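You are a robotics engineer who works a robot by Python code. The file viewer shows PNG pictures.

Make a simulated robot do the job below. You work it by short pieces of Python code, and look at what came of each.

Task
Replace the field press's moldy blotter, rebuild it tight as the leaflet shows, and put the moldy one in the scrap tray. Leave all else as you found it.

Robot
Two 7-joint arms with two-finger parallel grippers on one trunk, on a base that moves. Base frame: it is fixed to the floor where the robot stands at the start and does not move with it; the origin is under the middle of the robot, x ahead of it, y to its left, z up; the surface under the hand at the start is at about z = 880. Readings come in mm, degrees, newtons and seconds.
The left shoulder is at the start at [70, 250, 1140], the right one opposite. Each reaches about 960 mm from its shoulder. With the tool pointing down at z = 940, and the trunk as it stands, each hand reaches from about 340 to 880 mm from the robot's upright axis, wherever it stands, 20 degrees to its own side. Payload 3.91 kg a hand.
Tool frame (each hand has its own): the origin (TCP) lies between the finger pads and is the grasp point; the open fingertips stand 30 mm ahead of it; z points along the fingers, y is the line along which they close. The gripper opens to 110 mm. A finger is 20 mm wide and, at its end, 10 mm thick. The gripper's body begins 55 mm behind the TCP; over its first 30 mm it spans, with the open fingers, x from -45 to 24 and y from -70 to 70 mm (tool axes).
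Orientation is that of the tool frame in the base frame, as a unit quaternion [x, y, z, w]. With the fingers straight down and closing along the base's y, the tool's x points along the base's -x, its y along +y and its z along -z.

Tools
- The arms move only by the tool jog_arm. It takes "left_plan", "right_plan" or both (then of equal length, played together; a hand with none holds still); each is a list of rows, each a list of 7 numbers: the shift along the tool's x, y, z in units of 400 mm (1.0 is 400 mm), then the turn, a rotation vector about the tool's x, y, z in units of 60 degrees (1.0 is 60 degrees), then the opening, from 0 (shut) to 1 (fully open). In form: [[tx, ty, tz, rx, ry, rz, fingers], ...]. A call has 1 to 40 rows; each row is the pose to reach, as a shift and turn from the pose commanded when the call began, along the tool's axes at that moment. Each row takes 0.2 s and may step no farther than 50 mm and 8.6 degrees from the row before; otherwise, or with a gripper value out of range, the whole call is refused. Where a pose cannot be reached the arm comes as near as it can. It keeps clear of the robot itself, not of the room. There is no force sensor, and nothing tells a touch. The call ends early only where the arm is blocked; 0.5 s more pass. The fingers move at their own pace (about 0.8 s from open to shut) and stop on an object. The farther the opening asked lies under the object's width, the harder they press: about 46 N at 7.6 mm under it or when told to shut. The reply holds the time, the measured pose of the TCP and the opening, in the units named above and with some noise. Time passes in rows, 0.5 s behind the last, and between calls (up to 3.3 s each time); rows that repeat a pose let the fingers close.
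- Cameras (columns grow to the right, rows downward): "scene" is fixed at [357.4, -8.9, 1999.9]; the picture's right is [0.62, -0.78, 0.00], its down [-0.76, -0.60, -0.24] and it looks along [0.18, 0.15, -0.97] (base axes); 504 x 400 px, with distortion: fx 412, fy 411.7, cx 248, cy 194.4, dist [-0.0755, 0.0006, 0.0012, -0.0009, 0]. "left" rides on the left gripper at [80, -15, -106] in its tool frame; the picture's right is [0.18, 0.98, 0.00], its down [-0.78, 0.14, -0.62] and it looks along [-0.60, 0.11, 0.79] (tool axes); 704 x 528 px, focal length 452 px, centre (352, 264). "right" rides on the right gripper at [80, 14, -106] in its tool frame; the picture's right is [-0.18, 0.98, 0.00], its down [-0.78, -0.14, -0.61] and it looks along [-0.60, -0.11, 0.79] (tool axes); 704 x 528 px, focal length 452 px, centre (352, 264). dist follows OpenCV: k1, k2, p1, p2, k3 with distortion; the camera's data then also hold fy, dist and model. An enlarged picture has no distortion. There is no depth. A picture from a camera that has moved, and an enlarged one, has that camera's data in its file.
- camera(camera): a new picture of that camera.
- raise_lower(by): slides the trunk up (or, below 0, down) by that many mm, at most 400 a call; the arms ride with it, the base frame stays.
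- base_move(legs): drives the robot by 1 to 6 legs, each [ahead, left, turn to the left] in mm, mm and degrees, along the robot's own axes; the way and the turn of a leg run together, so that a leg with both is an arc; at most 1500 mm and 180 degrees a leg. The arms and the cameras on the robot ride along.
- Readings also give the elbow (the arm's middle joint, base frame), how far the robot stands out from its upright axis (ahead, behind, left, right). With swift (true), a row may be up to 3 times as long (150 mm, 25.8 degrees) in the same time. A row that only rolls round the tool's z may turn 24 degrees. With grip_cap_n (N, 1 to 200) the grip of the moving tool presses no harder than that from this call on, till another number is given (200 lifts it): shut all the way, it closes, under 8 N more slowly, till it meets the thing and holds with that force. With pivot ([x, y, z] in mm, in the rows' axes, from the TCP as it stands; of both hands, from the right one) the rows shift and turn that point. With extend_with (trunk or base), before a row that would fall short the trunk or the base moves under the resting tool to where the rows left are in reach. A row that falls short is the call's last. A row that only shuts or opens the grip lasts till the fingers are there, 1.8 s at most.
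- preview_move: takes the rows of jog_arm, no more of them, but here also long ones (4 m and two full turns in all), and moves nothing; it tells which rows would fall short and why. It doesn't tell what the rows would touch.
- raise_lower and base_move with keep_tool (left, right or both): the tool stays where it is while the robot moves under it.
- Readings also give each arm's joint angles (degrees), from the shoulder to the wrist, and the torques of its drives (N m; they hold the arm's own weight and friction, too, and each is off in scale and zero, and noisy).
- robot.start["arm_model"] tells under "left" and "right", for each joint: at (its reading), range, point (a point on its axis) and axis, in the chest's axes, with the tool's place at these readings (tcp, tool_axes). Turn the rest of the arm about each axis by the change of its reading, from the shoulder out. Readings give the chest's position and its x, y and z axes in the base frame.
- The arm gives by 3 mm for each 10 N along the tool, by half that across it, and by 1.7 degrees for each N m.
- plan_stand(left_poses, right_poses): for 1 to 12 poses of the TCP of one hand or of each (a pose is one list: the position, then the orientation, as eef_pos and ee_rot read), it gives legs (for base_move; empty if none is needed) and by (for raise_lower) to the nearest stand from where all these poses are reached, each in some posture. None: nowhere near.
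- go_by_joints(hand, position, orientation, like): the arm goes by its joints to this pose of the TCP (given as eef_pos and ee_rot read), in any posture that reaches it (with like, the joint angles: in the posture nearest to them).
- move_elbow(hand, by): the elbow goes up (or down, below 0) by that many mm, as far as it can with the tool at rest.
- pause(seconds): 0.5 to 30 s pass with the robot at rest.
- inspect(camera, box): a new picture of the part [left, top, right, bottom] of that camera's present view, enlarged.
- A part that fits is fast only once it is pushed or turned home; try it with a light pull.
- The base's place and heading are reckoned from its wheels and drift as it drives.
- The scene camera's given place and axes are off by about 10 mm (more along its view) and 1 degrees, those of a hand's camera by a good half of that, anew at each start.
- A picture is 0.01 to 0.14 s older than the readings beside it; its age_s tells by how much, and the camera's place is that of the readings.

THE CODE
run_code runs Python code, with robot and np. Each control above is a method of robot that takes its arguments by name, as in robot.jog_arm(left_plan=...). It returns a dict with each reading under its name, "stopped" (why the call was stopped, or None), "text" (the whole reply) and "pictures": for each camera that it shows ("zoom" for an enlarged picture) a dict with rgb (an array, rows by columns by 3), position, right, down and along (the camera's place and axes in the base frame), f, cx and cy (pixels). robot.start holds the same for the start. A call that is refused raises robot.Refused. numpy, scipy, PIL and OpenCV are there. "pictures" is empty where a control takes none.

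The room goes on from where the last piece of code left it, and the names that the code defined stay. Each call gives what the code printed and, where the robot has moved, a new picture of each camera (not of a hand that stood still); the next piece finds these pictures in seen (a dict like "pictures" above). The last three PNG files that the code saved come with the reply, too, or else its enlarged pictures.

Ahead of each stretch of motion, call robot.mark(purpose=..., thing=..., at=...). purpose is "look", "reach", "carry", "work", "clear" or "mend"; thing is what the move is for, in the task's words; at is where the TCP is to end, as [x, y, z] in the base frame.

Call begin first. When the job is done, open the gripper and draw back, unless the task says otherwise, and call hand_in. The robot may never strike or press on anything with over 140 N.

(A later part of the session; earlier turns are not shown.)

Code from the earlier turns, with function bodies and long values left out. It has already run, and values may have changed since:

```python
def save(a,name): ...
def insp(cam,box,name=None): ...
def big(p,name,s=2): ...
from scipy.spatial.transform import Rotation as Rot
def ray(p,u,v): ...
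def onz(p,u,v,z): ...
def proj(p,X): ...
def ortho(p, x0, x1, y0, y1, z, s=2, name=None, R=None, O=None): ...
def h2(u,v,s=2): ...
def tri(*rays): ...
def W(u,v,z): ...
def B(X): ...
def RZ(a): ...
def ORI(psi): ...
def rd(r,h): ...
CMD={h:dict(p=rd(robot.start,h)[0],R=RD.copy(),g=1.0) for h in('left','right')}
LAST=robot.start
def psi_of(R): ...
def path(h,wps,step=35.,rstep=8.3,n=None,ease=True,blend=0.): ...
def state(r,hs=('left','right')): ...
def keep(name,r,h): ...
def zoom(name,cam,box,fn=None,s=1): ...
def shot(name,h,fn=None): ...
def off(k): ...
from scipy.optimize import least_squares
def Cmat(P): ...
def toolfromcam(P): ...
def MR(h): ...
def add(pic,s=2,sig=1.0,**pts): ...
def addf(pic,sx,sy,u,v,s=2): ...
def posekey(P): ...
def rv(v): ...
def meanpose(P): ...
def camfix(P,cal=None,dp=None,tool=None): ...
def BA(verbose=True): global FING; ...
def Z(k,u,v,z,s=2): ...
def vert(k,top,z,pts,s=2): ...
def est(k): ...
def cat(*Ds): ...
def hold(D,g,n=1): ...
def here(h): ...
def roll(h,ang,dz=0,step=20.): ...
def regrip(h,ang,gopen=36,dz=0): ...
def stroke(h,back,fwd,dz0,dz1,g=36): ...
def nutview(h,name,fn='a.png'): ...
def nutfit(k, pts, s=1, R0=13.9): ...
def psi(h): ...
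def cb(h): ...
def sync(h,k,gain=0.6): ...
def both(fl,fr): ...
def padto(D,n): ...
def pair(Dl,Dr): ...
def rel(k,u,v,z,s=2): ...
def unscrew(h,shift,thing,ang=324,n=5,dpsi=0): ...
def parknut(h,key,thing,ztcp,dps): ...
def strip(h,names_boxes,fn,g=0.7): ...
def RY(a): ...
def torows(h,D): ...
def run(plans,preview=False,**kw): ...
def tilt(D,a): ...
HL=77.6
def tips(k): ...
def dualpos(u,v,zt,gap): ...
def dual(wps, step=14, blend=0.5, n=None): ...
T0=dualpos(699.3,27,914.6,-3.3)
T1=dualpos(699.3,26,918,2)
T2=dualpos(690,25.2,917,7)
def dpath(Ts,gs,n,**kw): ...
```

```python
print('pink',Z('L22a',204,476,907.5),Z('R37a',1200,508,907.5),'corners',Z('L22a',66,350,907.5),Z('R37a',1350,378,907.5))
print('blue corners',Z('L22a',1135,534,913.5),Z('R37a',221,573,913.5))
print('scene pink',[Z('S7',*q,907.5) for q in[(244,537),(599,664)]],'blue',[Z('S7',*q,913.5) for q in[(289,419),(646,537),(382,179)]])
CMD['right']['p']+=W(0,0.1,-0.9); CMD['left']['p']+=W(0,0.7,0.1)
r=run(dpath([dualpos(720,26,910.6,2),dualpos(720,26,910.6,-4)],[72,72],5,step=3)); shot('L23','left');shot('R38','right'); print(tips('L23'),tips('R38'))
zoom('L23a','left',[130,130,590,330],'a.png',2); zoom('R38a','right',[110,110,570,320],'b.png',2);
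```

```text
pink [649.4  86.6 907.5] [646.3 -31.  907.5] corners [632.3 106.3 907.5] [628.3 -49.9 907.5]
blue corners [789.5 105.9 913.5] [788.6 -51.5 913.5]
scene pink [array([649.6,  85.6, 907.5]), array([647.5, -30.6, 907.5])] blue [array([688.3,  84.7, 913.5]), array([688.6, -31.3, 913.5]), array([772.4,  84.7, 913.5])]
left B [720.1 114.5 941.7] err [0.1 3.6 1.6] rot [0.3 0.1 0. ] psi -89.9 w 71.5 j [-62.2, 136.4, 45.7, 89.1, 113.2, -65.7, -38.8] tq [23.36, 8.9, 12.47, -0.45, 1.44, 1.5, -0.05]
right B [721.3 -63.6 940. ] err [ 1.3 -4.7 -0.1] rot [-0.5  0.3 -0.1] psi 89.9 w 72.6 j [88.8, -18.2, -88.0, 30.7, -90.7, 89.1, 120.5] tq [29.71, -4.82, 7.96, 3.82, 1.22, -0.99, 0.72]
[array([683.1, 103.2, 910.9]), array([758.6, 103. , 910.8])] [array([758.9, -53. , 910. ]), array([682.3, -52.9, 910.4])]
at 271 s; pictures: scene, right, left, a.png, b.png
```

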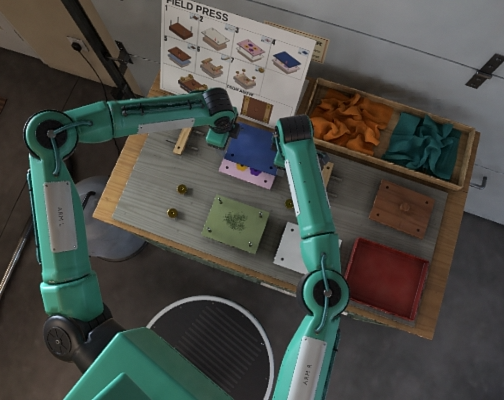

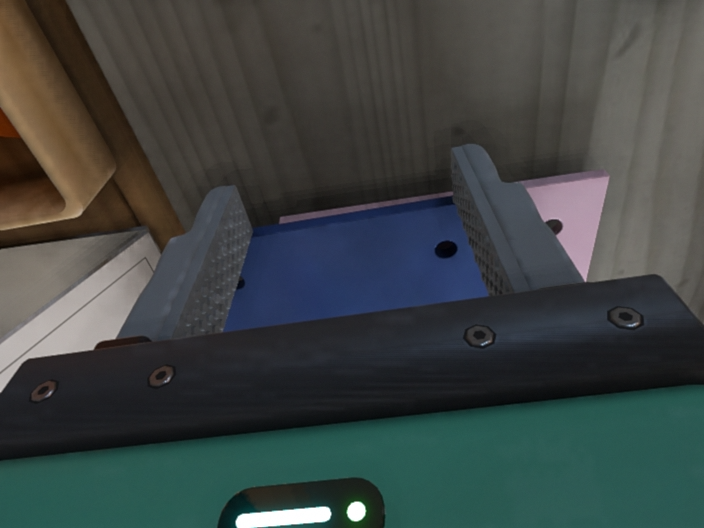

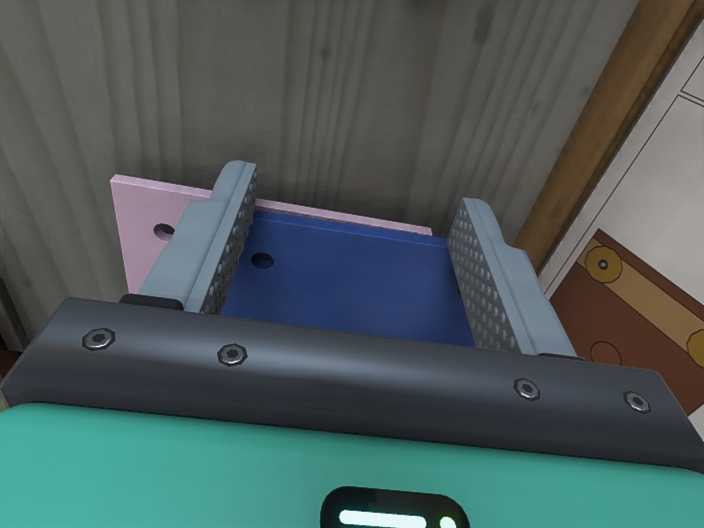

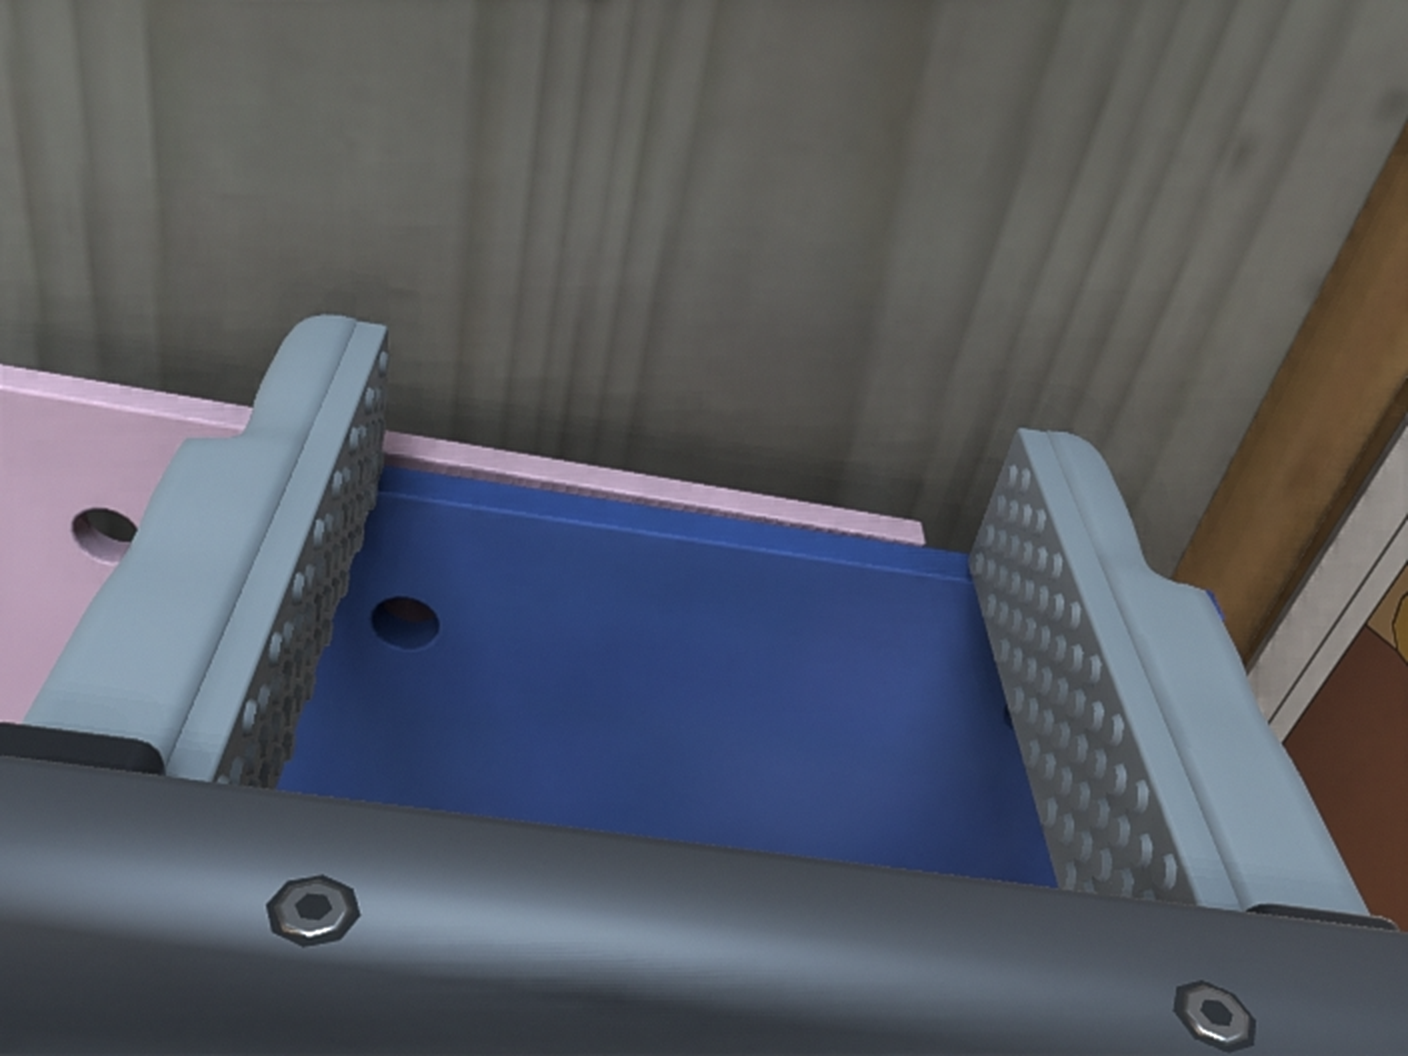

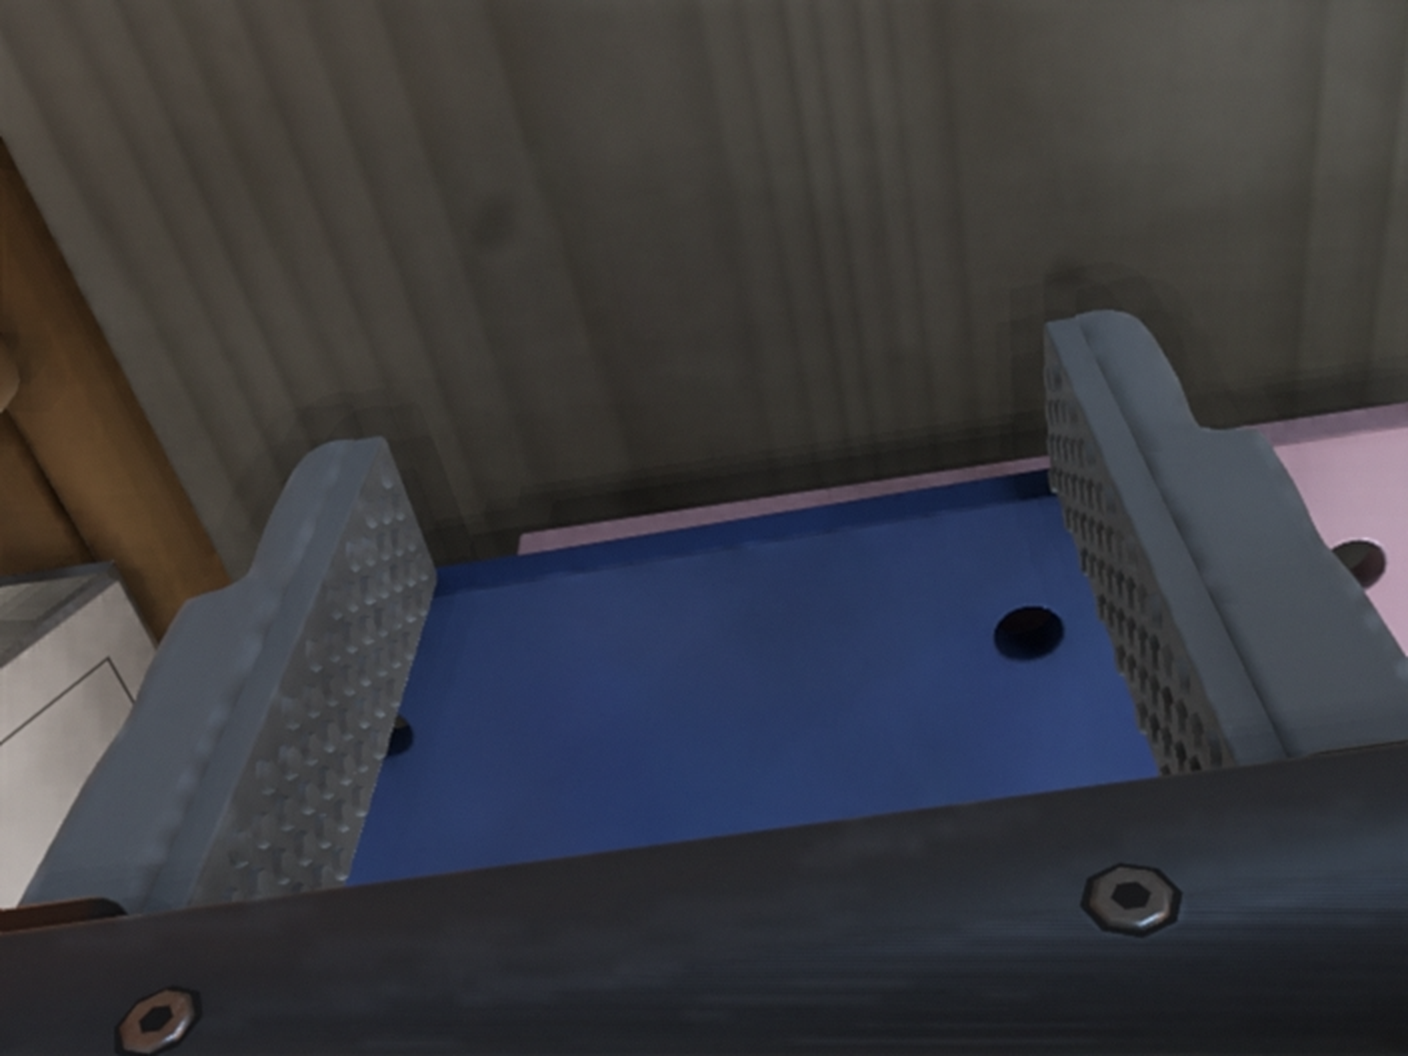

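```python
def rigid(center,wps,n,**kw):
    # wps: (du,dv,dz,dyaw) totals from now, about center (bench u,v)
    C=W(center[0],center[1],0); out={}
    for h in('left','right'):
        L=[];last=0
        for du,dv,dz,a in wps:
            L.append((C+RZ(a)@(CMD[h]['p']-C)+W(du,dv,dz),a-last,None)); last=a
        out[h]=path(h,L,n=n,**kw)
    return out
r=run(rigid((730.4,25.3),[(-3,0.1,1.3,-0.1),(-39.9,1.5,1.3,-1.2)],10,step=5)); shot('L24','left');shot('R39','right'); print(tips('L24'),tips('R39'))
zoom('S8','scene',[205,115,295,195],'a.png',2);
zoom('L24a','left',[130,130,590,330],'b.png',2); zoom('R39a','right',[110,110,570,320],'c.png',2);
```

```text
left B [681.4 116.1 942.3] err [-0.5  3.5  0.9] rot [0.7 0.4 0.2] psi -91.0 w 71.9 j [-59.0, 134.1, 44.1, 97.1, 111.0, -65.0, -34.6] tq [21.18, 8.4, 12.69, -0.93, 1.49, 1.69, 0.03]
right B [679.5 -61.5 941.8] err [ 1.2 -4.3  0.4] rot [-0.6  0.4  0. ] psi 88.8 w 72.6 j [88.6, -9.9, -88.4, 50.4, -90.9, 89.2, 132.9] tq [28.5, -4.47, 10.98, 3.35, 1.25, -1.31, 0.8]
[array([643.7, 105.9, 912.5]), array([719.6, 104.4, 912. ])] [array([717.8, -52.2, 911.1]), array([641.3, -50.7, 911.5])]
at 273 s; pictures: scene, right, left, a.png, b.png, c.png
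```

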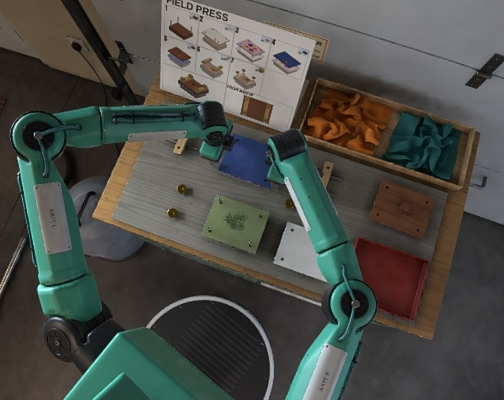

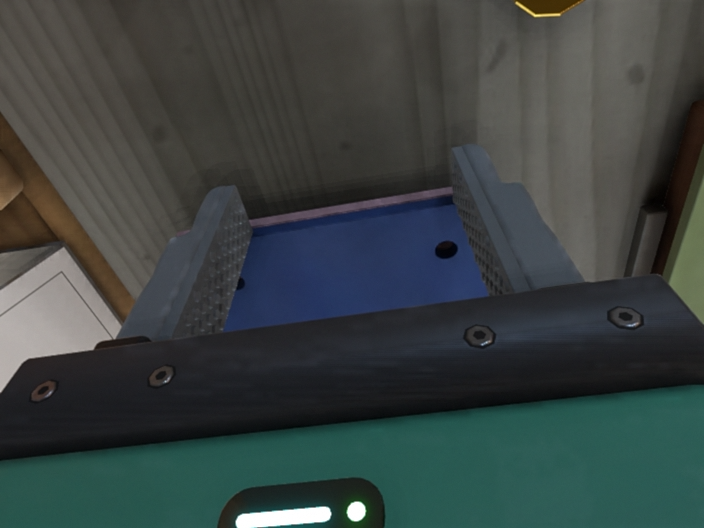

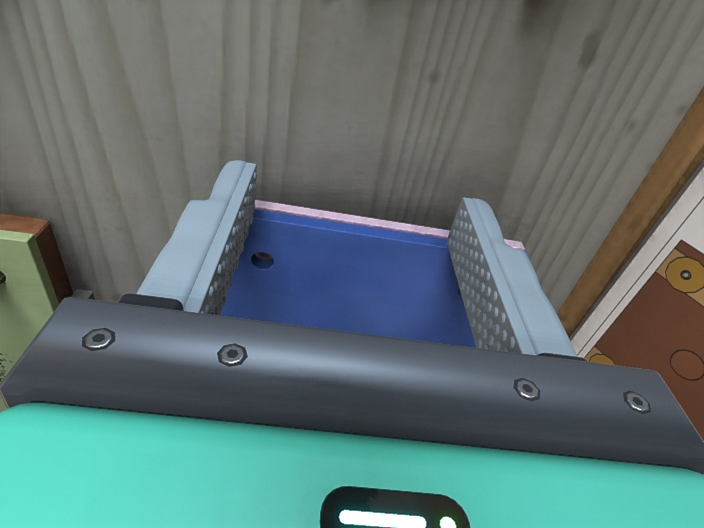

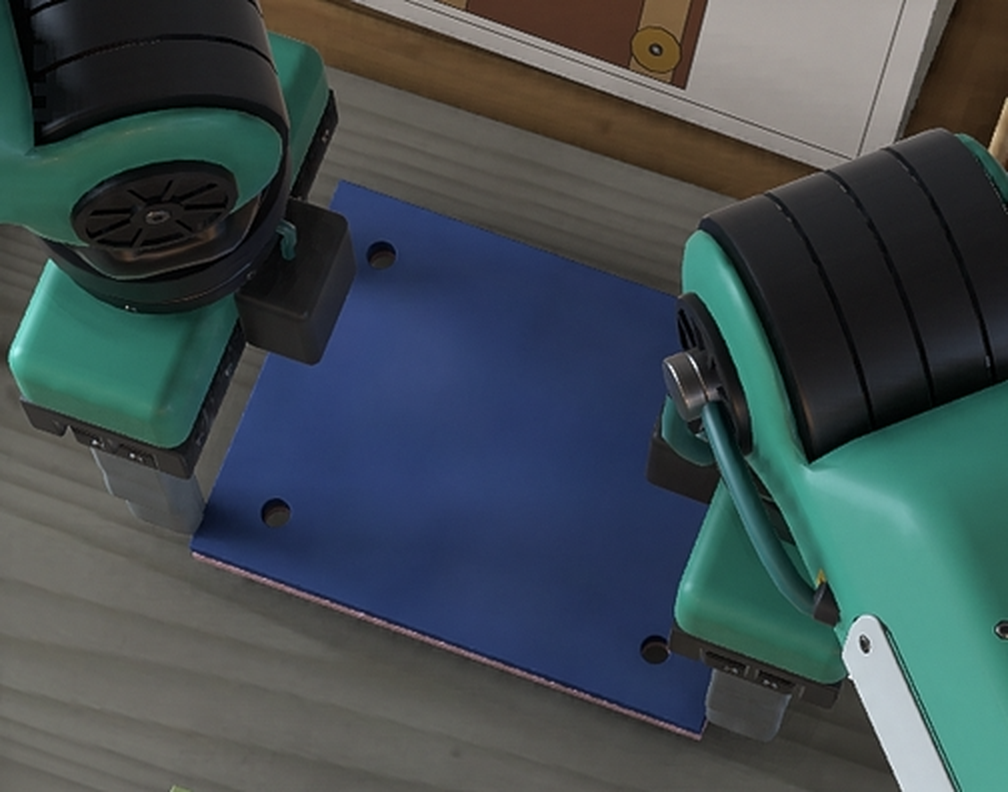

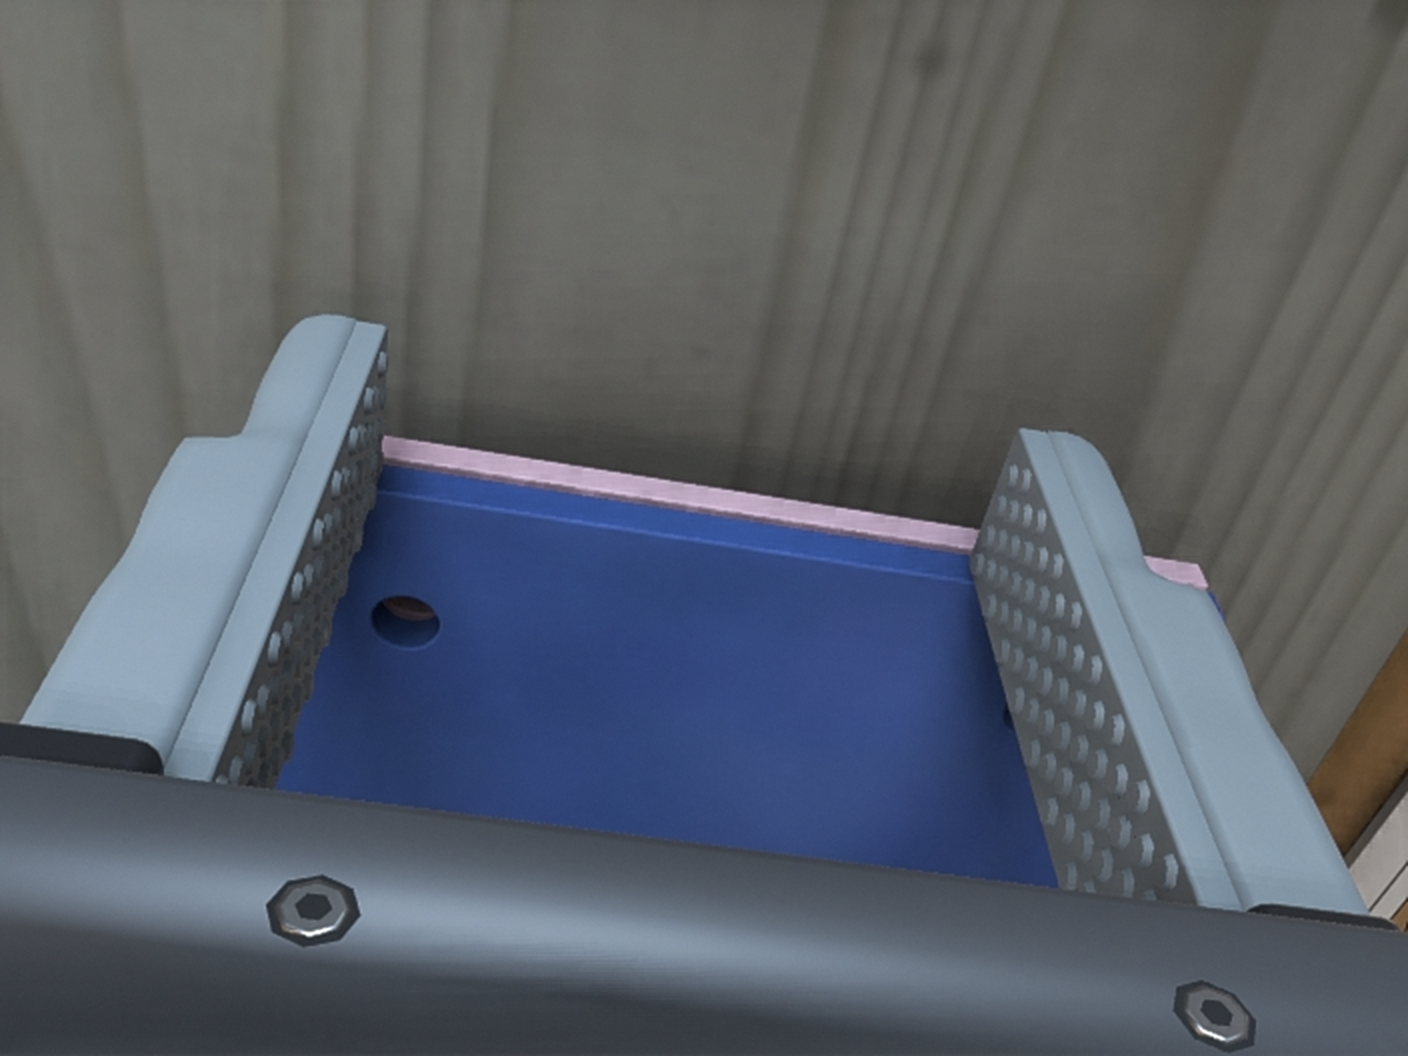

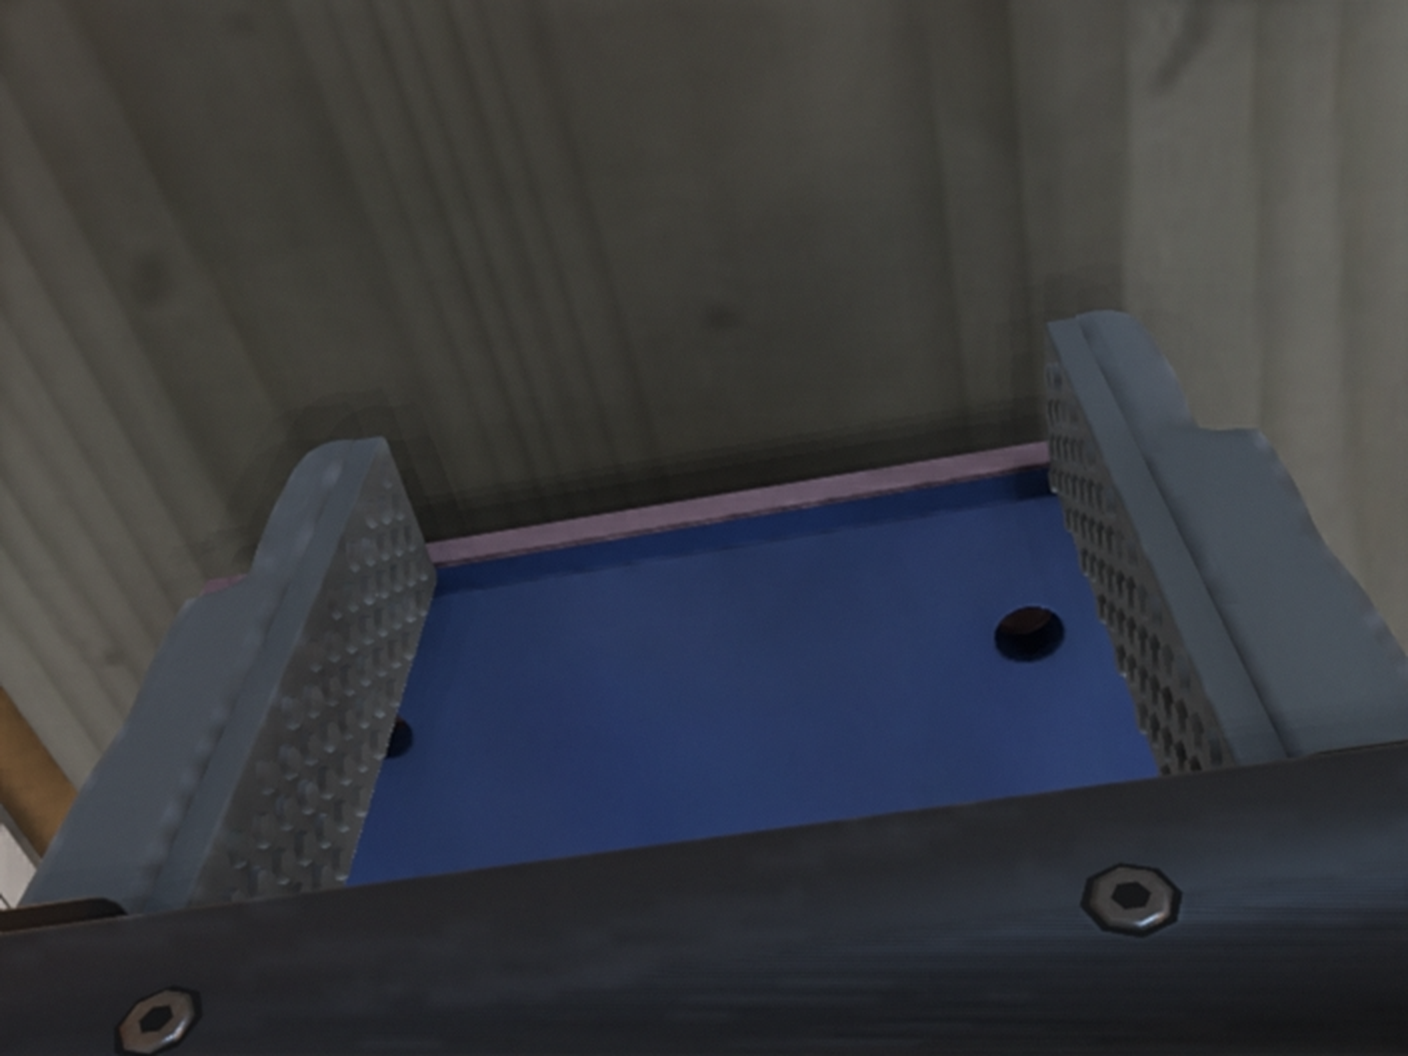

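```python
print('blue',[Z('S8',*q,914.8) for q in[(276,513),(654,650),(382,255)]],'pink corners',[Z('S8',*q,902.5) for q in[(192,557),(700,741)]], 'before',[Z('S7',*q,902.5) for q in[(165,571),(640,743)]])
strip('left',[('L24b',[470,215,550,275]),('L24c',[222,230,302,290])],'a.png')
big(insp('scene',[208,160,238,184]),'b.png',1);big(insp('scene',[254,172,284,196]),'c.png',1)
```

```text
blue [array([649.7,  85.5, 914.8]), array([647. , -30.2, 914.8]), array([734. ,  83.9, 914.8])] pink corners [array([632.5, 106.1, 902.5]), array([629.3, -50.6, 902.5])] before [array([632.7, 105.7, 902.5]), array([629.4, -50.1, 902.5])]
at 273 s; pictures: a.png, b.png, c.png
```

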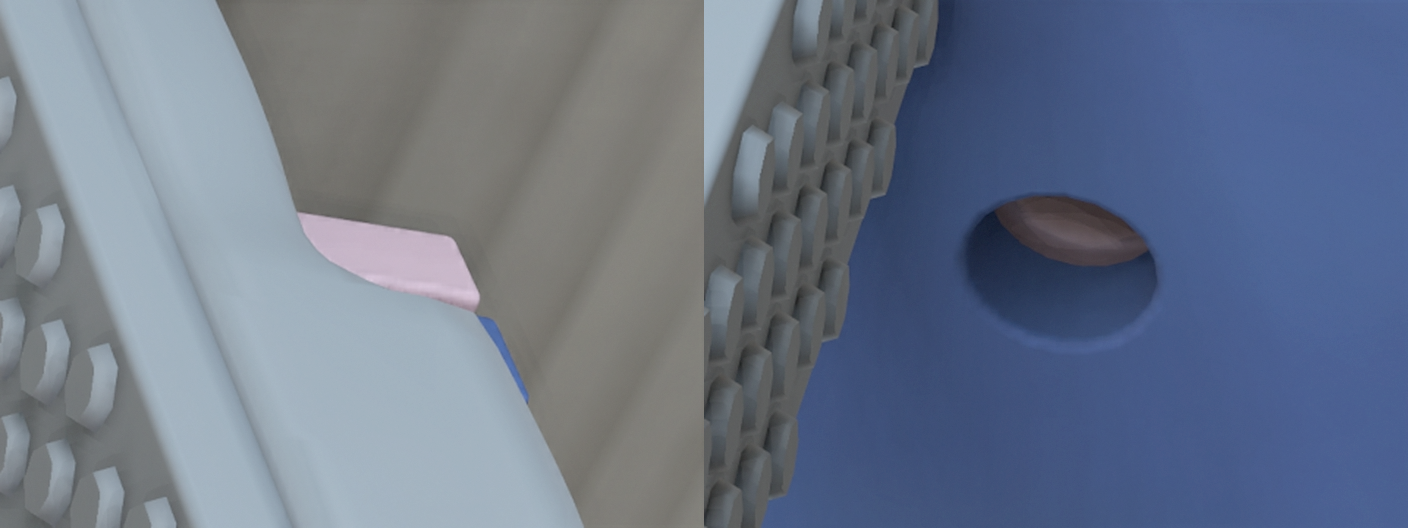

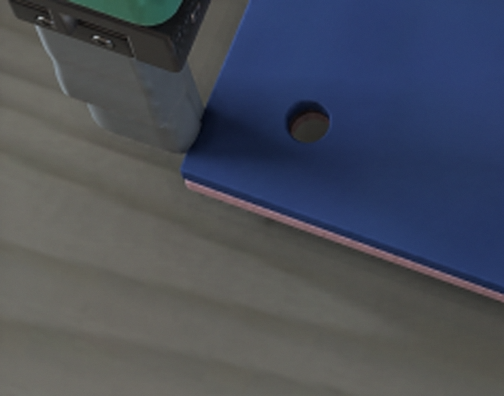

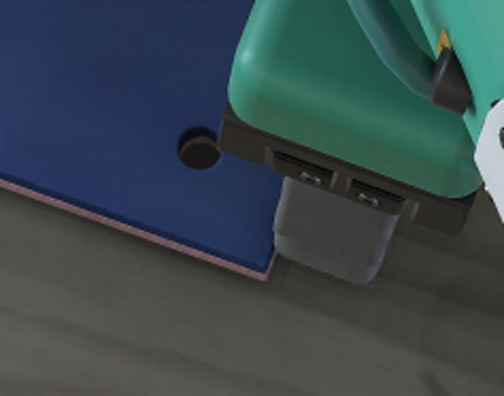

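```python
STACK=(690.5,26.7,-1.2)
def dp2(u,v,zb,d,gap,tau=10,yaw=0):
    # sheet centre u,v, its underside at zb; fingertips d below it; gap per side at the sheet's lower edge (0 = touching)
    t=np.radians(tau); off=HL+0.9+gap-d*np.tan(t)+10*np.cos(t)+30*np.sin(t); z=zb-d+30*np.cos(t)-10*np.sin(t)
    return {h:W(u,v,z)+RZ(yaw)@W(0,s*off,0) for h,s in(('left',1),('right',-1))}
def spread(g,dz=0): return {h:CMD[h]['p']+W(0,s*g,dz) for h,s in(('left',1),('right',-1))}
r=run(dpath([spread(0,-1.4),spread(5,-1.4),spread(10,0)],[72,72,72],6,step=3)); shot('L25','left');shot('R40','right')
zoom('S9','scene',[205,115,295,195],'a.png',2)
robot.mark(purpose='reach',thing='moldy blotter',at=dp2(504,6.7,914.3,10,0)['right'].tolist())
T1=spread(4,55);T2=dp2(520,9,975,10,12);T3=dp2(504,6.7,945,10,10);T4=dp2(504,6.7,914.3,10,6)
P={h:path(h,[(T1[h],0,72),(T2[h],1.2,80),(T3[h],0,80),(T4[h],0,80)],n=16,blend=.5) for h in T1}
P={h:np.c_[P[h],-7.5*np.clip(np.linspace(-0.2,1.5,16),0,1)] for h in P}
r=run(P); shot('L26','left');shot('R41','right'); print(tips('L26'),tips('R41'))
```

```text
left B [681.4 121.5 942.3] err [-0.5 -1.1  0.9] rot [-0.1  0.2  0.2] psi -91.0 w 71.8 j [-58.7, 132.9, 43.9, 97.5, 110.9, -64.7, -35.3] tq [20.98, 5.58, 9.28, -2.34, 0.15, 0.03, -0.05]
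right B [678.6 -67.1 942.1] err [0.2 0.1 0.7] rot [ 0.2  0.3 -0.3] psi 88.5 w 72.6 j [88.5, -8.6, -88.1, 51.7, -90.6, 89.0, 133.3] tq [29.67, 1.0, 9.01, 1.0, -0.26, 0.32, 0.57]
left B [505.1 105.8 932. ] err [ 1.1  1.3 -0.1] rot [-0.3 -0.   0. ] psi -90.0 w 80.6 j [-50.5, 122.6, 40.2, 129.9, 98.2, -55.9, -10.1] tq [14.81, 6.92, 7.9, -0.2, -0.05, 0.15, -0.04]
right B [502.7 -90.3 934. ] err [-1.3  0.8  1.9] rot [ 0.2  0.3 -0.4] psi 89.5 w 80.1 j [84.6, 13.8, -86.0, 99.3, -90.8, 84.2, 157.0] tq [26.15, 1.24, 11.31, 1.43, -0.19, 0.17, 0.54]
[array([462.8,  90.8, 904. ]), array([547.4,  90.8, 904.2])] [array([545.1, -76.3, 906.1]), array([461. , -75.8, 906.4])]
at 280 s; pictures: scene, right, left, a.png
```

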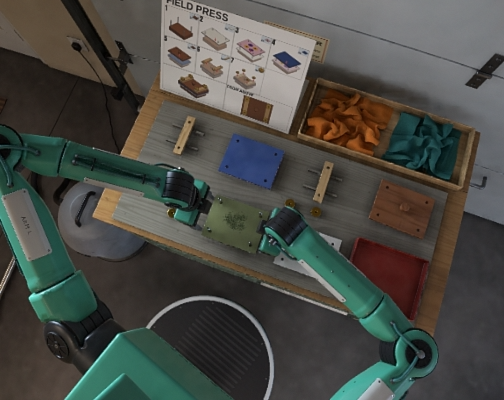

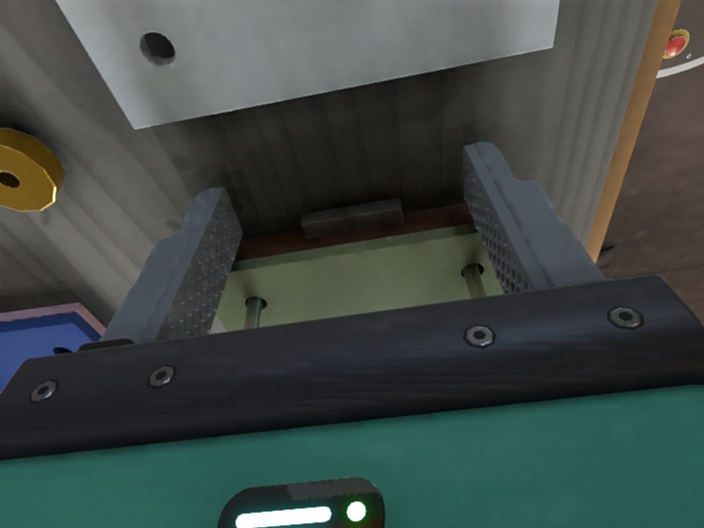

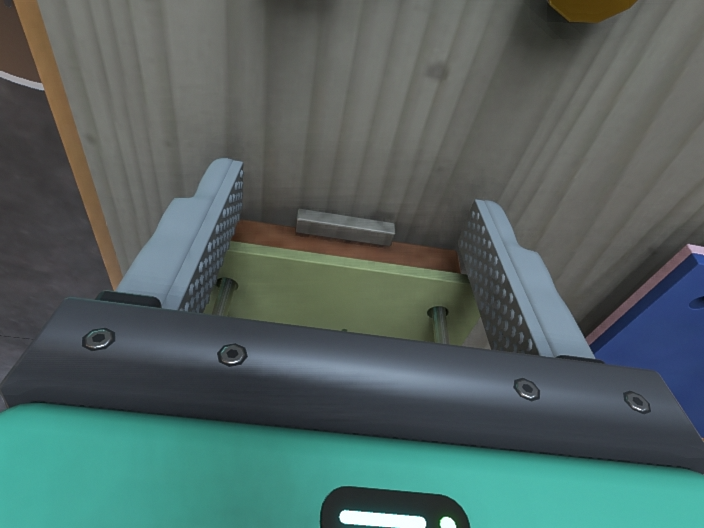

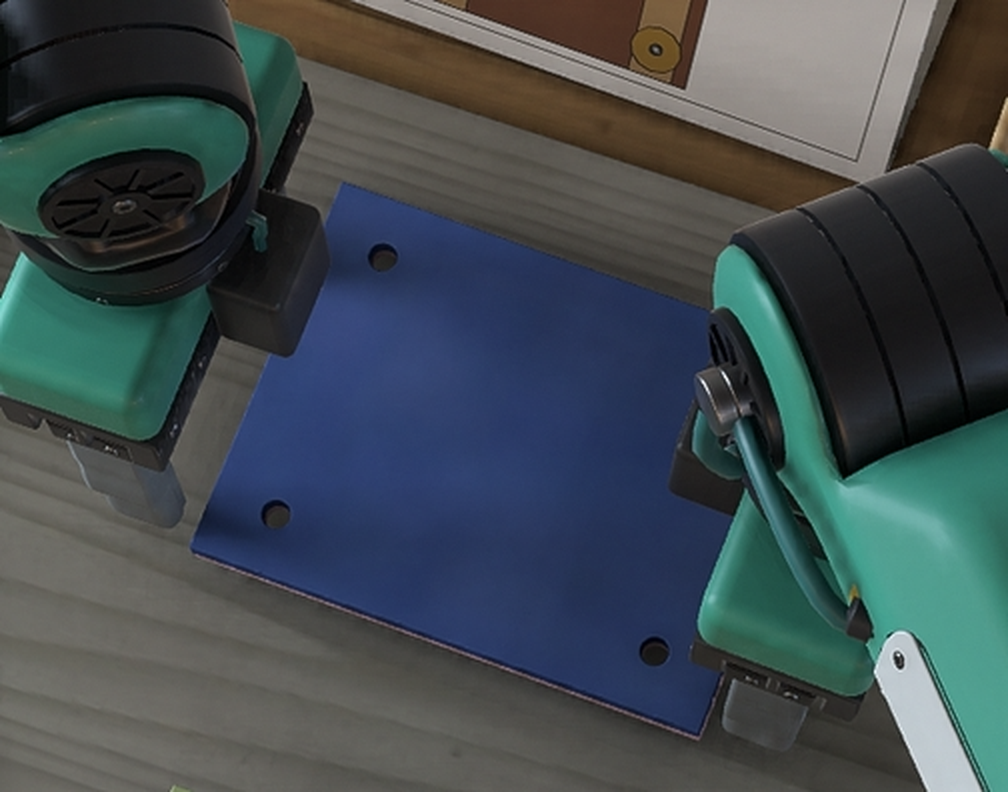

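```python
print(vert('R1b',(1175,490),891,[(1205,607)]))
zoom('S10','scene',[335,228,440,328],'a.png',2)
print([Z('S3a',*q,918) for q in [(264,72),(829,262),(714,731)]],[Z('S3a',*q,893) for q in [(268,100),(786,277),(680,705)]])
print(Z('R1b',100,775,918),Z('R1b',1243,625,918),Z('R1b',640,696,918),Z('R1b',640,678,918))
P=dual([(0,0,65),(-4,-428,65),(-4,-428,20)],step=40,blend=0); run(P,preview=True)
```

```text
(array([ 576.5, -320.2,  891. ]), [918.6])
[array([ 579.7, -319. ,  918. ]), array([ 581.1, -519.1,  918. ]), array([ 417.6, -519.7,  918. ])] [array([ 575.9, -327.8,  893. ]), array([ 576.4, -515.4,  893. ]), array([ 423.7, -516.1,  893. ])]
[ 416.2 -324.1  918. ] [ 581.5 -324.9  918. ] [ 496.5 -323.   918. ] [ 497.1 -319.7  918. ]
left hand would fall short: row 8, 9, 10, 11, 12, 13, 14, 15 (row 8: joint 1, 2 at its end (1 is at the shoulder); short by 37.0 mm and 0.0 degrees; the last pose is in reach with the trunk moved by -250.0 mm; with extend_with the robot looks for a place from which the rows are in reach)
at 280 s; pictures: scene, a.png
```

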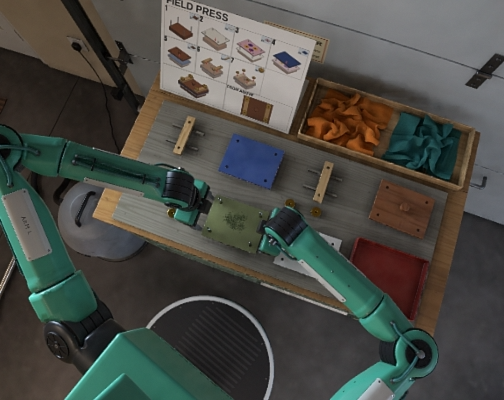

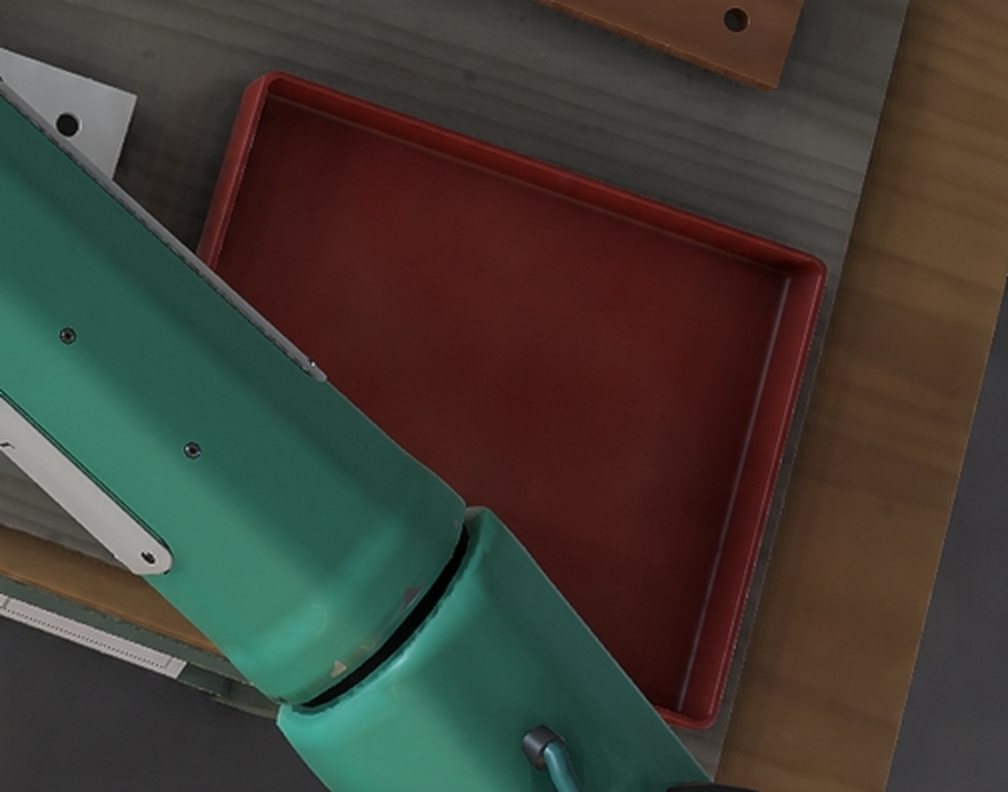

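```python
AM=robot.start['arm_model']
def FK(h,q,r=None):
    r=r or LAST; m=AM[h]; R=np.eye(3); t=np.zeros(3); pts=[]
    for i in range(7):
        a=np.array(m['axis'][i]);a/=np.linalg.norm(a);p=np.array(m['point'][i]); pts.append(R@p+t)
        Ri=Rot.from_rotvec(a*np.radians(q[i]-m['at'][i])).as_matrix(); t=R@(p-Ri@p)+t; R=R@Ri
    C=np.array(r['chest axes']).T; c=np.array(r['chest position'])
    return c+C@(R@np.array(m['tcp'])+t),C@R@np.array(m['tool_axes']).T,[c+C@p for p in pts]
q=LAST['left_joint angles'];p,R,_=FK('left',q);print(p,LAST['left_eef_pos'],R.round(2),CMD['left']['R'].round(2))
def IK(h,p,R,q0,w=0.02):
    lo,hi=np.array(AM[h]['range']).T
    def f(q):
        a,Ra,_=FK(h,q); return np.r_[a-p,5*Rot.from_matrix(Ra@R.T).as_rotvec(degrees=True),w*(q-q0)]
    s=least_squares(f,np.clip(q0,lo+1,hi-1),bounds=(lo,hi)); return s.x,np.linalg.norm(s.fun[:6])
Rl=CMD['left']['R']; q0=np.array([95,45,-95,125,90,-90,0.])
for nm,pp,RR in [('press',W(504,99,932),Rl),('up',W(504,110,1070),Rl),('fresh',W(499,-111,925),Rl),('tray',W(499,-328,952),Rl),('stack',W(690,118,925),Rl),('barL',W(701,238,936),ORI(0)),('nutFL',W(475,184,922),ORI(0)),('FL',W(462,65,985),ORI(0))]:
    qq,e=IK('left',pp,RR,q0); print(nm,qq,round(e,1),'elbow',FK('left',qq)[2][3],B(FK('left',qq)[2][3]))
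for pos in [(504,115,1070),(480,200,1070)]:
  qa,_=IK('left',W(*pos),Rl,np.array(q))
  for j1 in (95,120):
    qb,_=IK('left',W(*pos),Rl,np.array([j1,45,-j1,125,90,-90,0.]))
    print(pos,qa,qb); print(np.array([np.r_[B(FK('left',qa+(qb-qa)*t)[0]),FK('left',qa+(qb-qa)*t)[2][3]] for t in np.linspace(0,1,7)]))
```

```text
[442.3 258.4 935.2] [445.4, 260.6, 932.0] [[-0.3  0.9  0.1]
 [ 0.9  0.3 -0.2]
 [-0.2  0.  -1. ]] [[-0.3  0.9  0.1]
 [ 0.9  0.3 -0.2]
 [-0.2  0.  -1. ]]
press [ 90.8  65.7 -94.4 129.   89.4 -77.   -8.4] 0.0 elbow [ 252.2  606.2 1139.6] [ 431.6  494.8 1139.6]
up [103.   65.9 -84.1 126.2 106.6 -91.1  -9.2] 0.0 elbow [ 246.1  606.7 1181.4] [ 425.9  497.2 1181.4]
fresh [ 88.4  32.2 -92.2 112.8  85.9 -77.8   9.4] 0.0 elbow [ 418.6  446.  1127.7] [ 538.4  290.1 1127.7]
tray [ 90.4   0.9 -90.4  78.8  89.3 -79.7   6.5] 0.0 elbow [ 469.8  236.2 1141.1] [ 520.5   74.9 1141.1]
stack [ 88.7  57.1 -92.1  95.2  94.6 -78.6 -34. ] 0.0 elbow [ 303.6  574.8 1132.4] [ 470.3  448.7 1132.4]
barL [ 93.1  65.4 -96.   93.6  91.1 -86.8  46.7] 0.0 elbow [ 254.3  605.1 1146.5] [ 433.1  493.1 1146.5]
nutFL [ 91.7  75.8 -97.  135.1  86.5 -85.9  77.9] 0.0 elbow [ 187.2  632.6 1139.6] [ 378.3  540.5 1139.6]
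FL [100.3  54.5 -94.9 131.7  96.8 -88.6  95.4] 0.0 elbow [ 314.2  563.9 1181.4] [ 476.9  435.1 1181.4]
(504, 115, 1070) [-36.9 119.3  48.7 126.4 116.1 -73.  -17. ] [103.1  66.7 -84.1 126.4 106.8 -91.3  -9.8]
[[ 504.   115.  1070.   205.3  591.4 1297.4]
 [ 518.9  198.5 1084.   121.8  621.3 1278.6]
 [ 516.4  242.4 1075.4   75.2  641.1 1223.5]
 [ 513.1  238.3 1057.3   77.6  649.6 1161.2]
 [ 511.5  198.8 1047.9  122.4  646.5 1121.9]
 [ 507.7  149.1 1053.5  187.1  632.5 1126.8]
 [ 504.   115.  1070.   241.2  609.2 1180.5]]
(504, 115, 1070) [-36.9 119.3  48.7 126.4 116.1 -73.  -17. ] [ 125.    65.6 -109.5  126.4  111.   -82.2  -12.9]
[[ 504.   115.  1070.   205.3  591.4 1297.4]
 [ 519.4  203.1 1083.4  112.9  622.3 1279.1]
 [ 516.5  241.8 1071.    65.9  642.2 1218.4]
 [ 513.3  224.1 1051.7   77.2  649.9 1155.4]
 [ 509.6  172.9 1045.7  131.8  645.3 1128.8]
 [ 503.1  126.  1053.4  193.8  630.  1158.5]
 [ 504.   115.  1070.   222.8  606.2 1237.8]]
(480, 200, 1070) [-31.6 100.9  49.3 131.2 112.2 -87.2 -21.9] [105.1  81.5 -83.8 131.2 109.3 -94.7 -19.1]
[[ 480.   200.  1070.   128.2  639.7 1208.9]
 [ 480.1  228.1 1070.8   96.8  645.  1197.6]
 [ 478.4  241.1 1066.6   81.   648.5 1175.1]
 [ 477.4  238.8 1061.3   83.4  649.8 1151.9]
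 [ 477.6  225.8 1059.1  100.6  649.1 1138.2]
 [ 478.5  210.1 1062.   124.7  646.5 1140.7]
 [ 480.   200.  1070.   145.3  642.4 1161.2]]
(480, 200, 1070) [-31.6 100.9  49.3 131.2 112.2 -87.2 -21.9] [ 129.9   81.  -110.5  131.2  110.7  -90.9  -20.5]
[[ 480.   200.  1070.   128.2  639.7 1208.9]
 [ 479.9  229.4 1069.8   92.9  645.3 1197.4]
 [ 478.   240.  1063.7   77.3  648.8 1172.4]
 [ 477.   232.4 1057.5   83.5  649.9 1149.3]
 [ 477.1  215.2 1056.1  104.5  648.8 1141. ]
 [ 477.9  200.7 1060.5  127.   645.9 1154. ]
 [ 480.   200.  1070.   136.3  641.9 1185.3]]
at 280 s; pictures: none, as the robot has not moved
```

```python
robot.mark(purpose='reach',thing='moldy blotter',at=W(504,99,932).tolist())
r=run({'left':path('left',[(W(504,112,985),0,None),(W(497,150,1050),0,None)],step=35,blend=.5)})
pt=W(503,118,1035); qb,e=IK('left',pt,CMD['left']['R'],np.array([98,60,-88,125,100,-88,-10.]));print(qb,e)
r=robot.go_by_joints(hand='left',position=pt.tolist(),orientation=Rot.from_matrix(CMD['left']['R']).as_quat().tolist(),like=qb.tolist()); LAST=r
CMD['left']['p']=pt.copy(); print(r['stopped'],r['text']); state(r)
```

```text
left B [ 497.4  149.2 1051.8] err [ 0.4 -0.8  1.8] rot [-0.3 -0.2  0.1] psi -89.9 w 80.6 j [-34.0, 112.3, 44.4, 130.2, 112.1, -74.5, -18.4] tq [10.61, 11.59, 8.09, -2.29, 0.09, 0.2, 0.03]
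[ 99.3  68.3 -86.2 128.3 102.3 -87.7 -10.6] 0.0008670239343440538
None time_s: 286.5
left_eef_pos: [439.8, 271.6, 1034.8]
left_ee_rot: [0.582, 0.809, -0.05, 0.069]
left_gripper_width: 80.6
left_joint angles: [97.7, 67.8, -82.8, 128.8, 102.8, -89.6, -9.3]
left_joint torques: [13.19, -1.3, 8.72, -1.15, 0.03, 0.21, 0.02]
left_elbow: [235.7, 615.5, 1161.3]
right_eef_pos: [505.4, 73.9, 934.0]
right_ee_rot: [0.806, -0.585, -0.073, -0.05]
right_gripper_width: 80.1
right_joint angles: [84.1, 13.7, -85.1, 99.3, -91.2, 85.1, 157.0]
right_joint torques: [25.56, 0.55, 10.79, 1.33, -0.23, 0.07, 0.56]
right_elbow: [461.1, -322.7, 1098.5]
trunk travel left (down, up): [-575.0, 365.0]
robot x, y, heading: [-3.7, 4.1, -0.1]
stands out: [572.0, 290.0, 687.0, 384.0]
chest position: [4.1, 1.5, 1136.0]
chest axes: [[1.0, 0.0, -0.0036], [0.0, 1.0, -0.0013], [0.0036, 0.0013, 1.0]]
left B [ 503.3  118.  1034.8] err [ 0.3  0.  -0.2] rot [0.2 0.  0. ] psi -90.0 w 80.6 j [97.7, 67.8, -82.8, 128.8, 102.8, -89.6, -9.3] tq [13.19, -1.3, 8.72, -1.15, 0.03, 0.21, 0.02]
right B [502.7 -90.3 934. ] err [-1.3  0.8  1.9] rot [ 0.2  0.3 -0.4] psi 89.5 w 80.1 j [84.1, 13.7, -85.1, 99.3, -91.2, 85.1, 157.0] tq [25.56, 0.55, 10.79, 1.33, -0.23, 0.07, 0.56]
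at 287 s; pictures: scene, left
```

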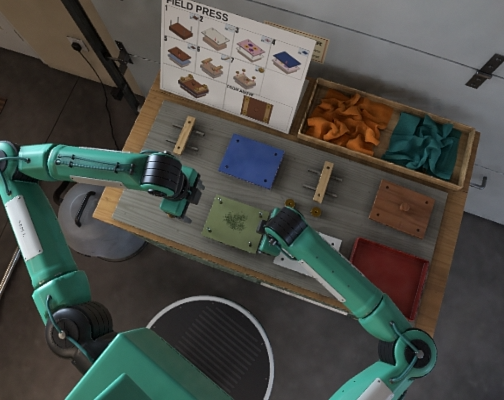

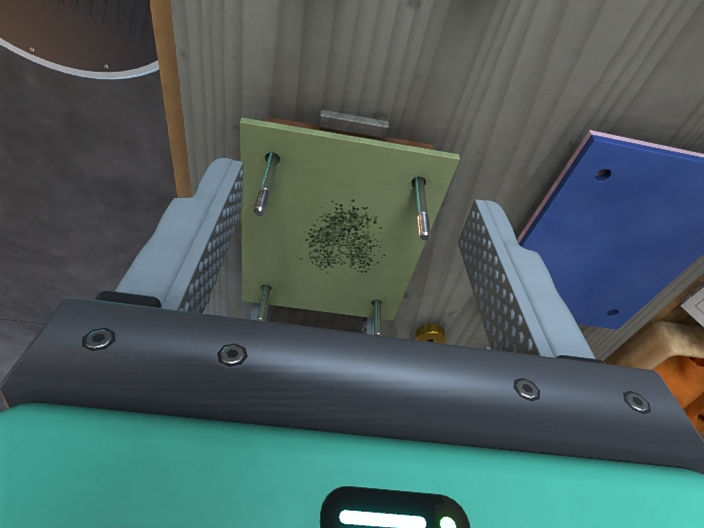

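```python
CMD['right']['p']+=W(-1.0,0.6,1.7); CMD['right']['R']=RZ(-0.3)@CMD['right']['R']
T=dp2(504,6.7,914.3,10,5); T3=dp2(504,6.7,945,10,9)
P={'left':path('left',[(T3['left'],0,80),(T['left'],0,80)],n=7,blend=.3),'right':path('right',[(T['right'],0.3,80)],n=7)}
r=run(P); shot('L27','left');shot('R42','right'); print(tips('L27'),tips('R42'))
P=dual([(0,0,65),(-4,-428,65),(-4,-428,15)],step=20,blend=0); run(P,preview=True)
```

```text
left B [505.5 104.4 932.3] err [1.5 0.9 0.2] rot [0.2 0.2 0.1] psi -89.9 w 80.6 j [86.3, 66.7, -89.1, 129.8, 88.6, -79.3, -8.5] tq [13.67, 0.66, 8.93, 0.54, 0.1, 0.31, -0.04]
right B [504.8 -91.8 932.1] err [ 0.8 -1.7 -0. ] rot [0.1 0.3 0.2] psi 90.1 w 80.1 j [83.6, 13.6, -85.5, 98.9, -91.6, 84.7, 156.1] tq [25.97, 1.14, 11.18, 1.47, -0.17, 0.16, 0.6]
[array([462.7,  90.1, 904. ]), array([547.3,  90.1, 903.8])] [array([546.1, -76.4, 903.8]), array([462. , -76.9, 904.2])]
every row is in reach
at 288 s; pictures: scene, left
```

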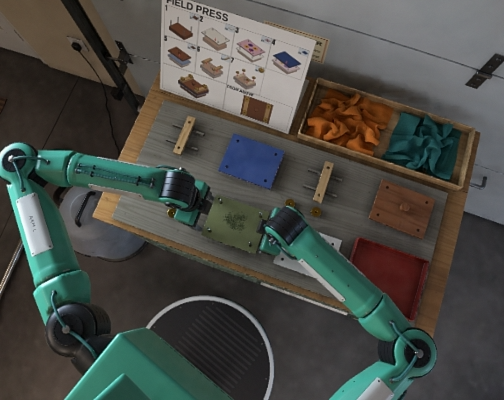

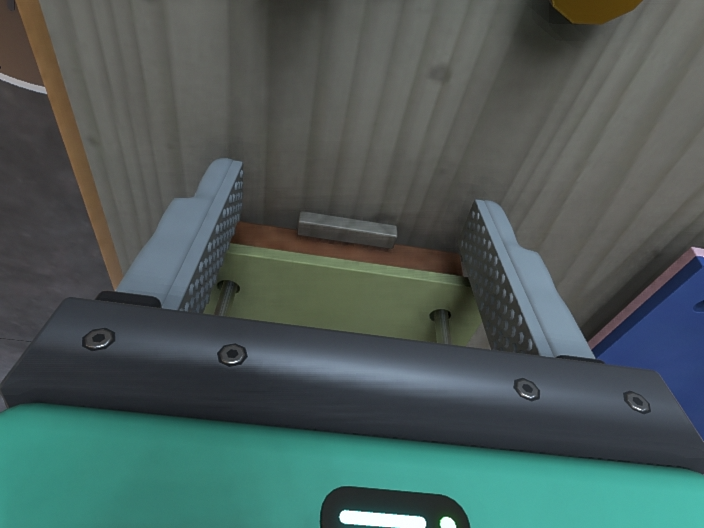

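```python
CMD['right']['p']+=W(0.3,-1.0,0); CMD['left']['p']+=W(1.1,0.9,0)
r=run(dpath([dp2(504,6.7,914.3,10,-6)],[80],4,step=3)); shot('L28','left','a.png');shot('R43','right'); print(tips('L28'),tips('R43'))
robot.mark(purpose='carry',thing='moldy blotter',at=dp2(499.5,-420,934,10,0)['right'].tolist())
r=run(dual([(0,0,78)],step=9)); shot('L29','left');shot('R44','right'); print(tips('L29'),tips('R44'))
```

```text
left B [504.8  96.3 932.7] err [0.8 3.8 0.6] rot [1.  0.  0.2] psi -89.8 w 80.6 j [86.3, 65.0, -89.0, 129.5, 88.2, -80.1, -6.9] tq [15.55, -5.47, 10.83, 2.32, 0.74, 3.96, 0.0]
right B [503.5 -83.9 929.9] err [-0.5 -4.8 -2.2] rot [-0.7  0.3  0.1] psi 90.0 w 80.5 j [83.8, 12.4, -85.7, 98.3, -91.8, 85.3, 156.8] tq [24.83, -9.05, 13.39, 3.73, 0.66, -3.71, 0.74]
[array([462.1,  81.6, 903.7]), array([546.7,  81.7, 903.7])] [array([545.7, -69.6, 902.9]), array([461.2, -69.8, 903.3])]
left B [ 503.2   96.4 1009.9] err [-0.8  3.9 -0.2] rot [ 1.  -0.1  0.5] psi -89.6 w 80.6 j [94.7, 64.4, -84.6, 128.8, 98.5, -87.2, -6.3] tq [15.42, -7.72, 10.71, 0.61, 0.85, 4.2, -0.03]
right B [ 503.2  -84.7 1008.4] err [-0.8 -5.6 -1.7] rot [-0.9  0.3  0.2] psi 90.2 w 80.5 j [89.7, 11.9, -80.8, 97.7, -85.5, 90.7, 157.5] tq [25.57, -8.06, 13.71, 2.96, 1.02, -3.72, 0.75]
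[array([462. ,  81.8, 980.9]), array([546.6,  82.2, 980.9])] [array([545. , -69.9, 980. ]), array([460.5, -70.5, 980.5])]
at 292 s; pictures: scene, right, left, a.png
```

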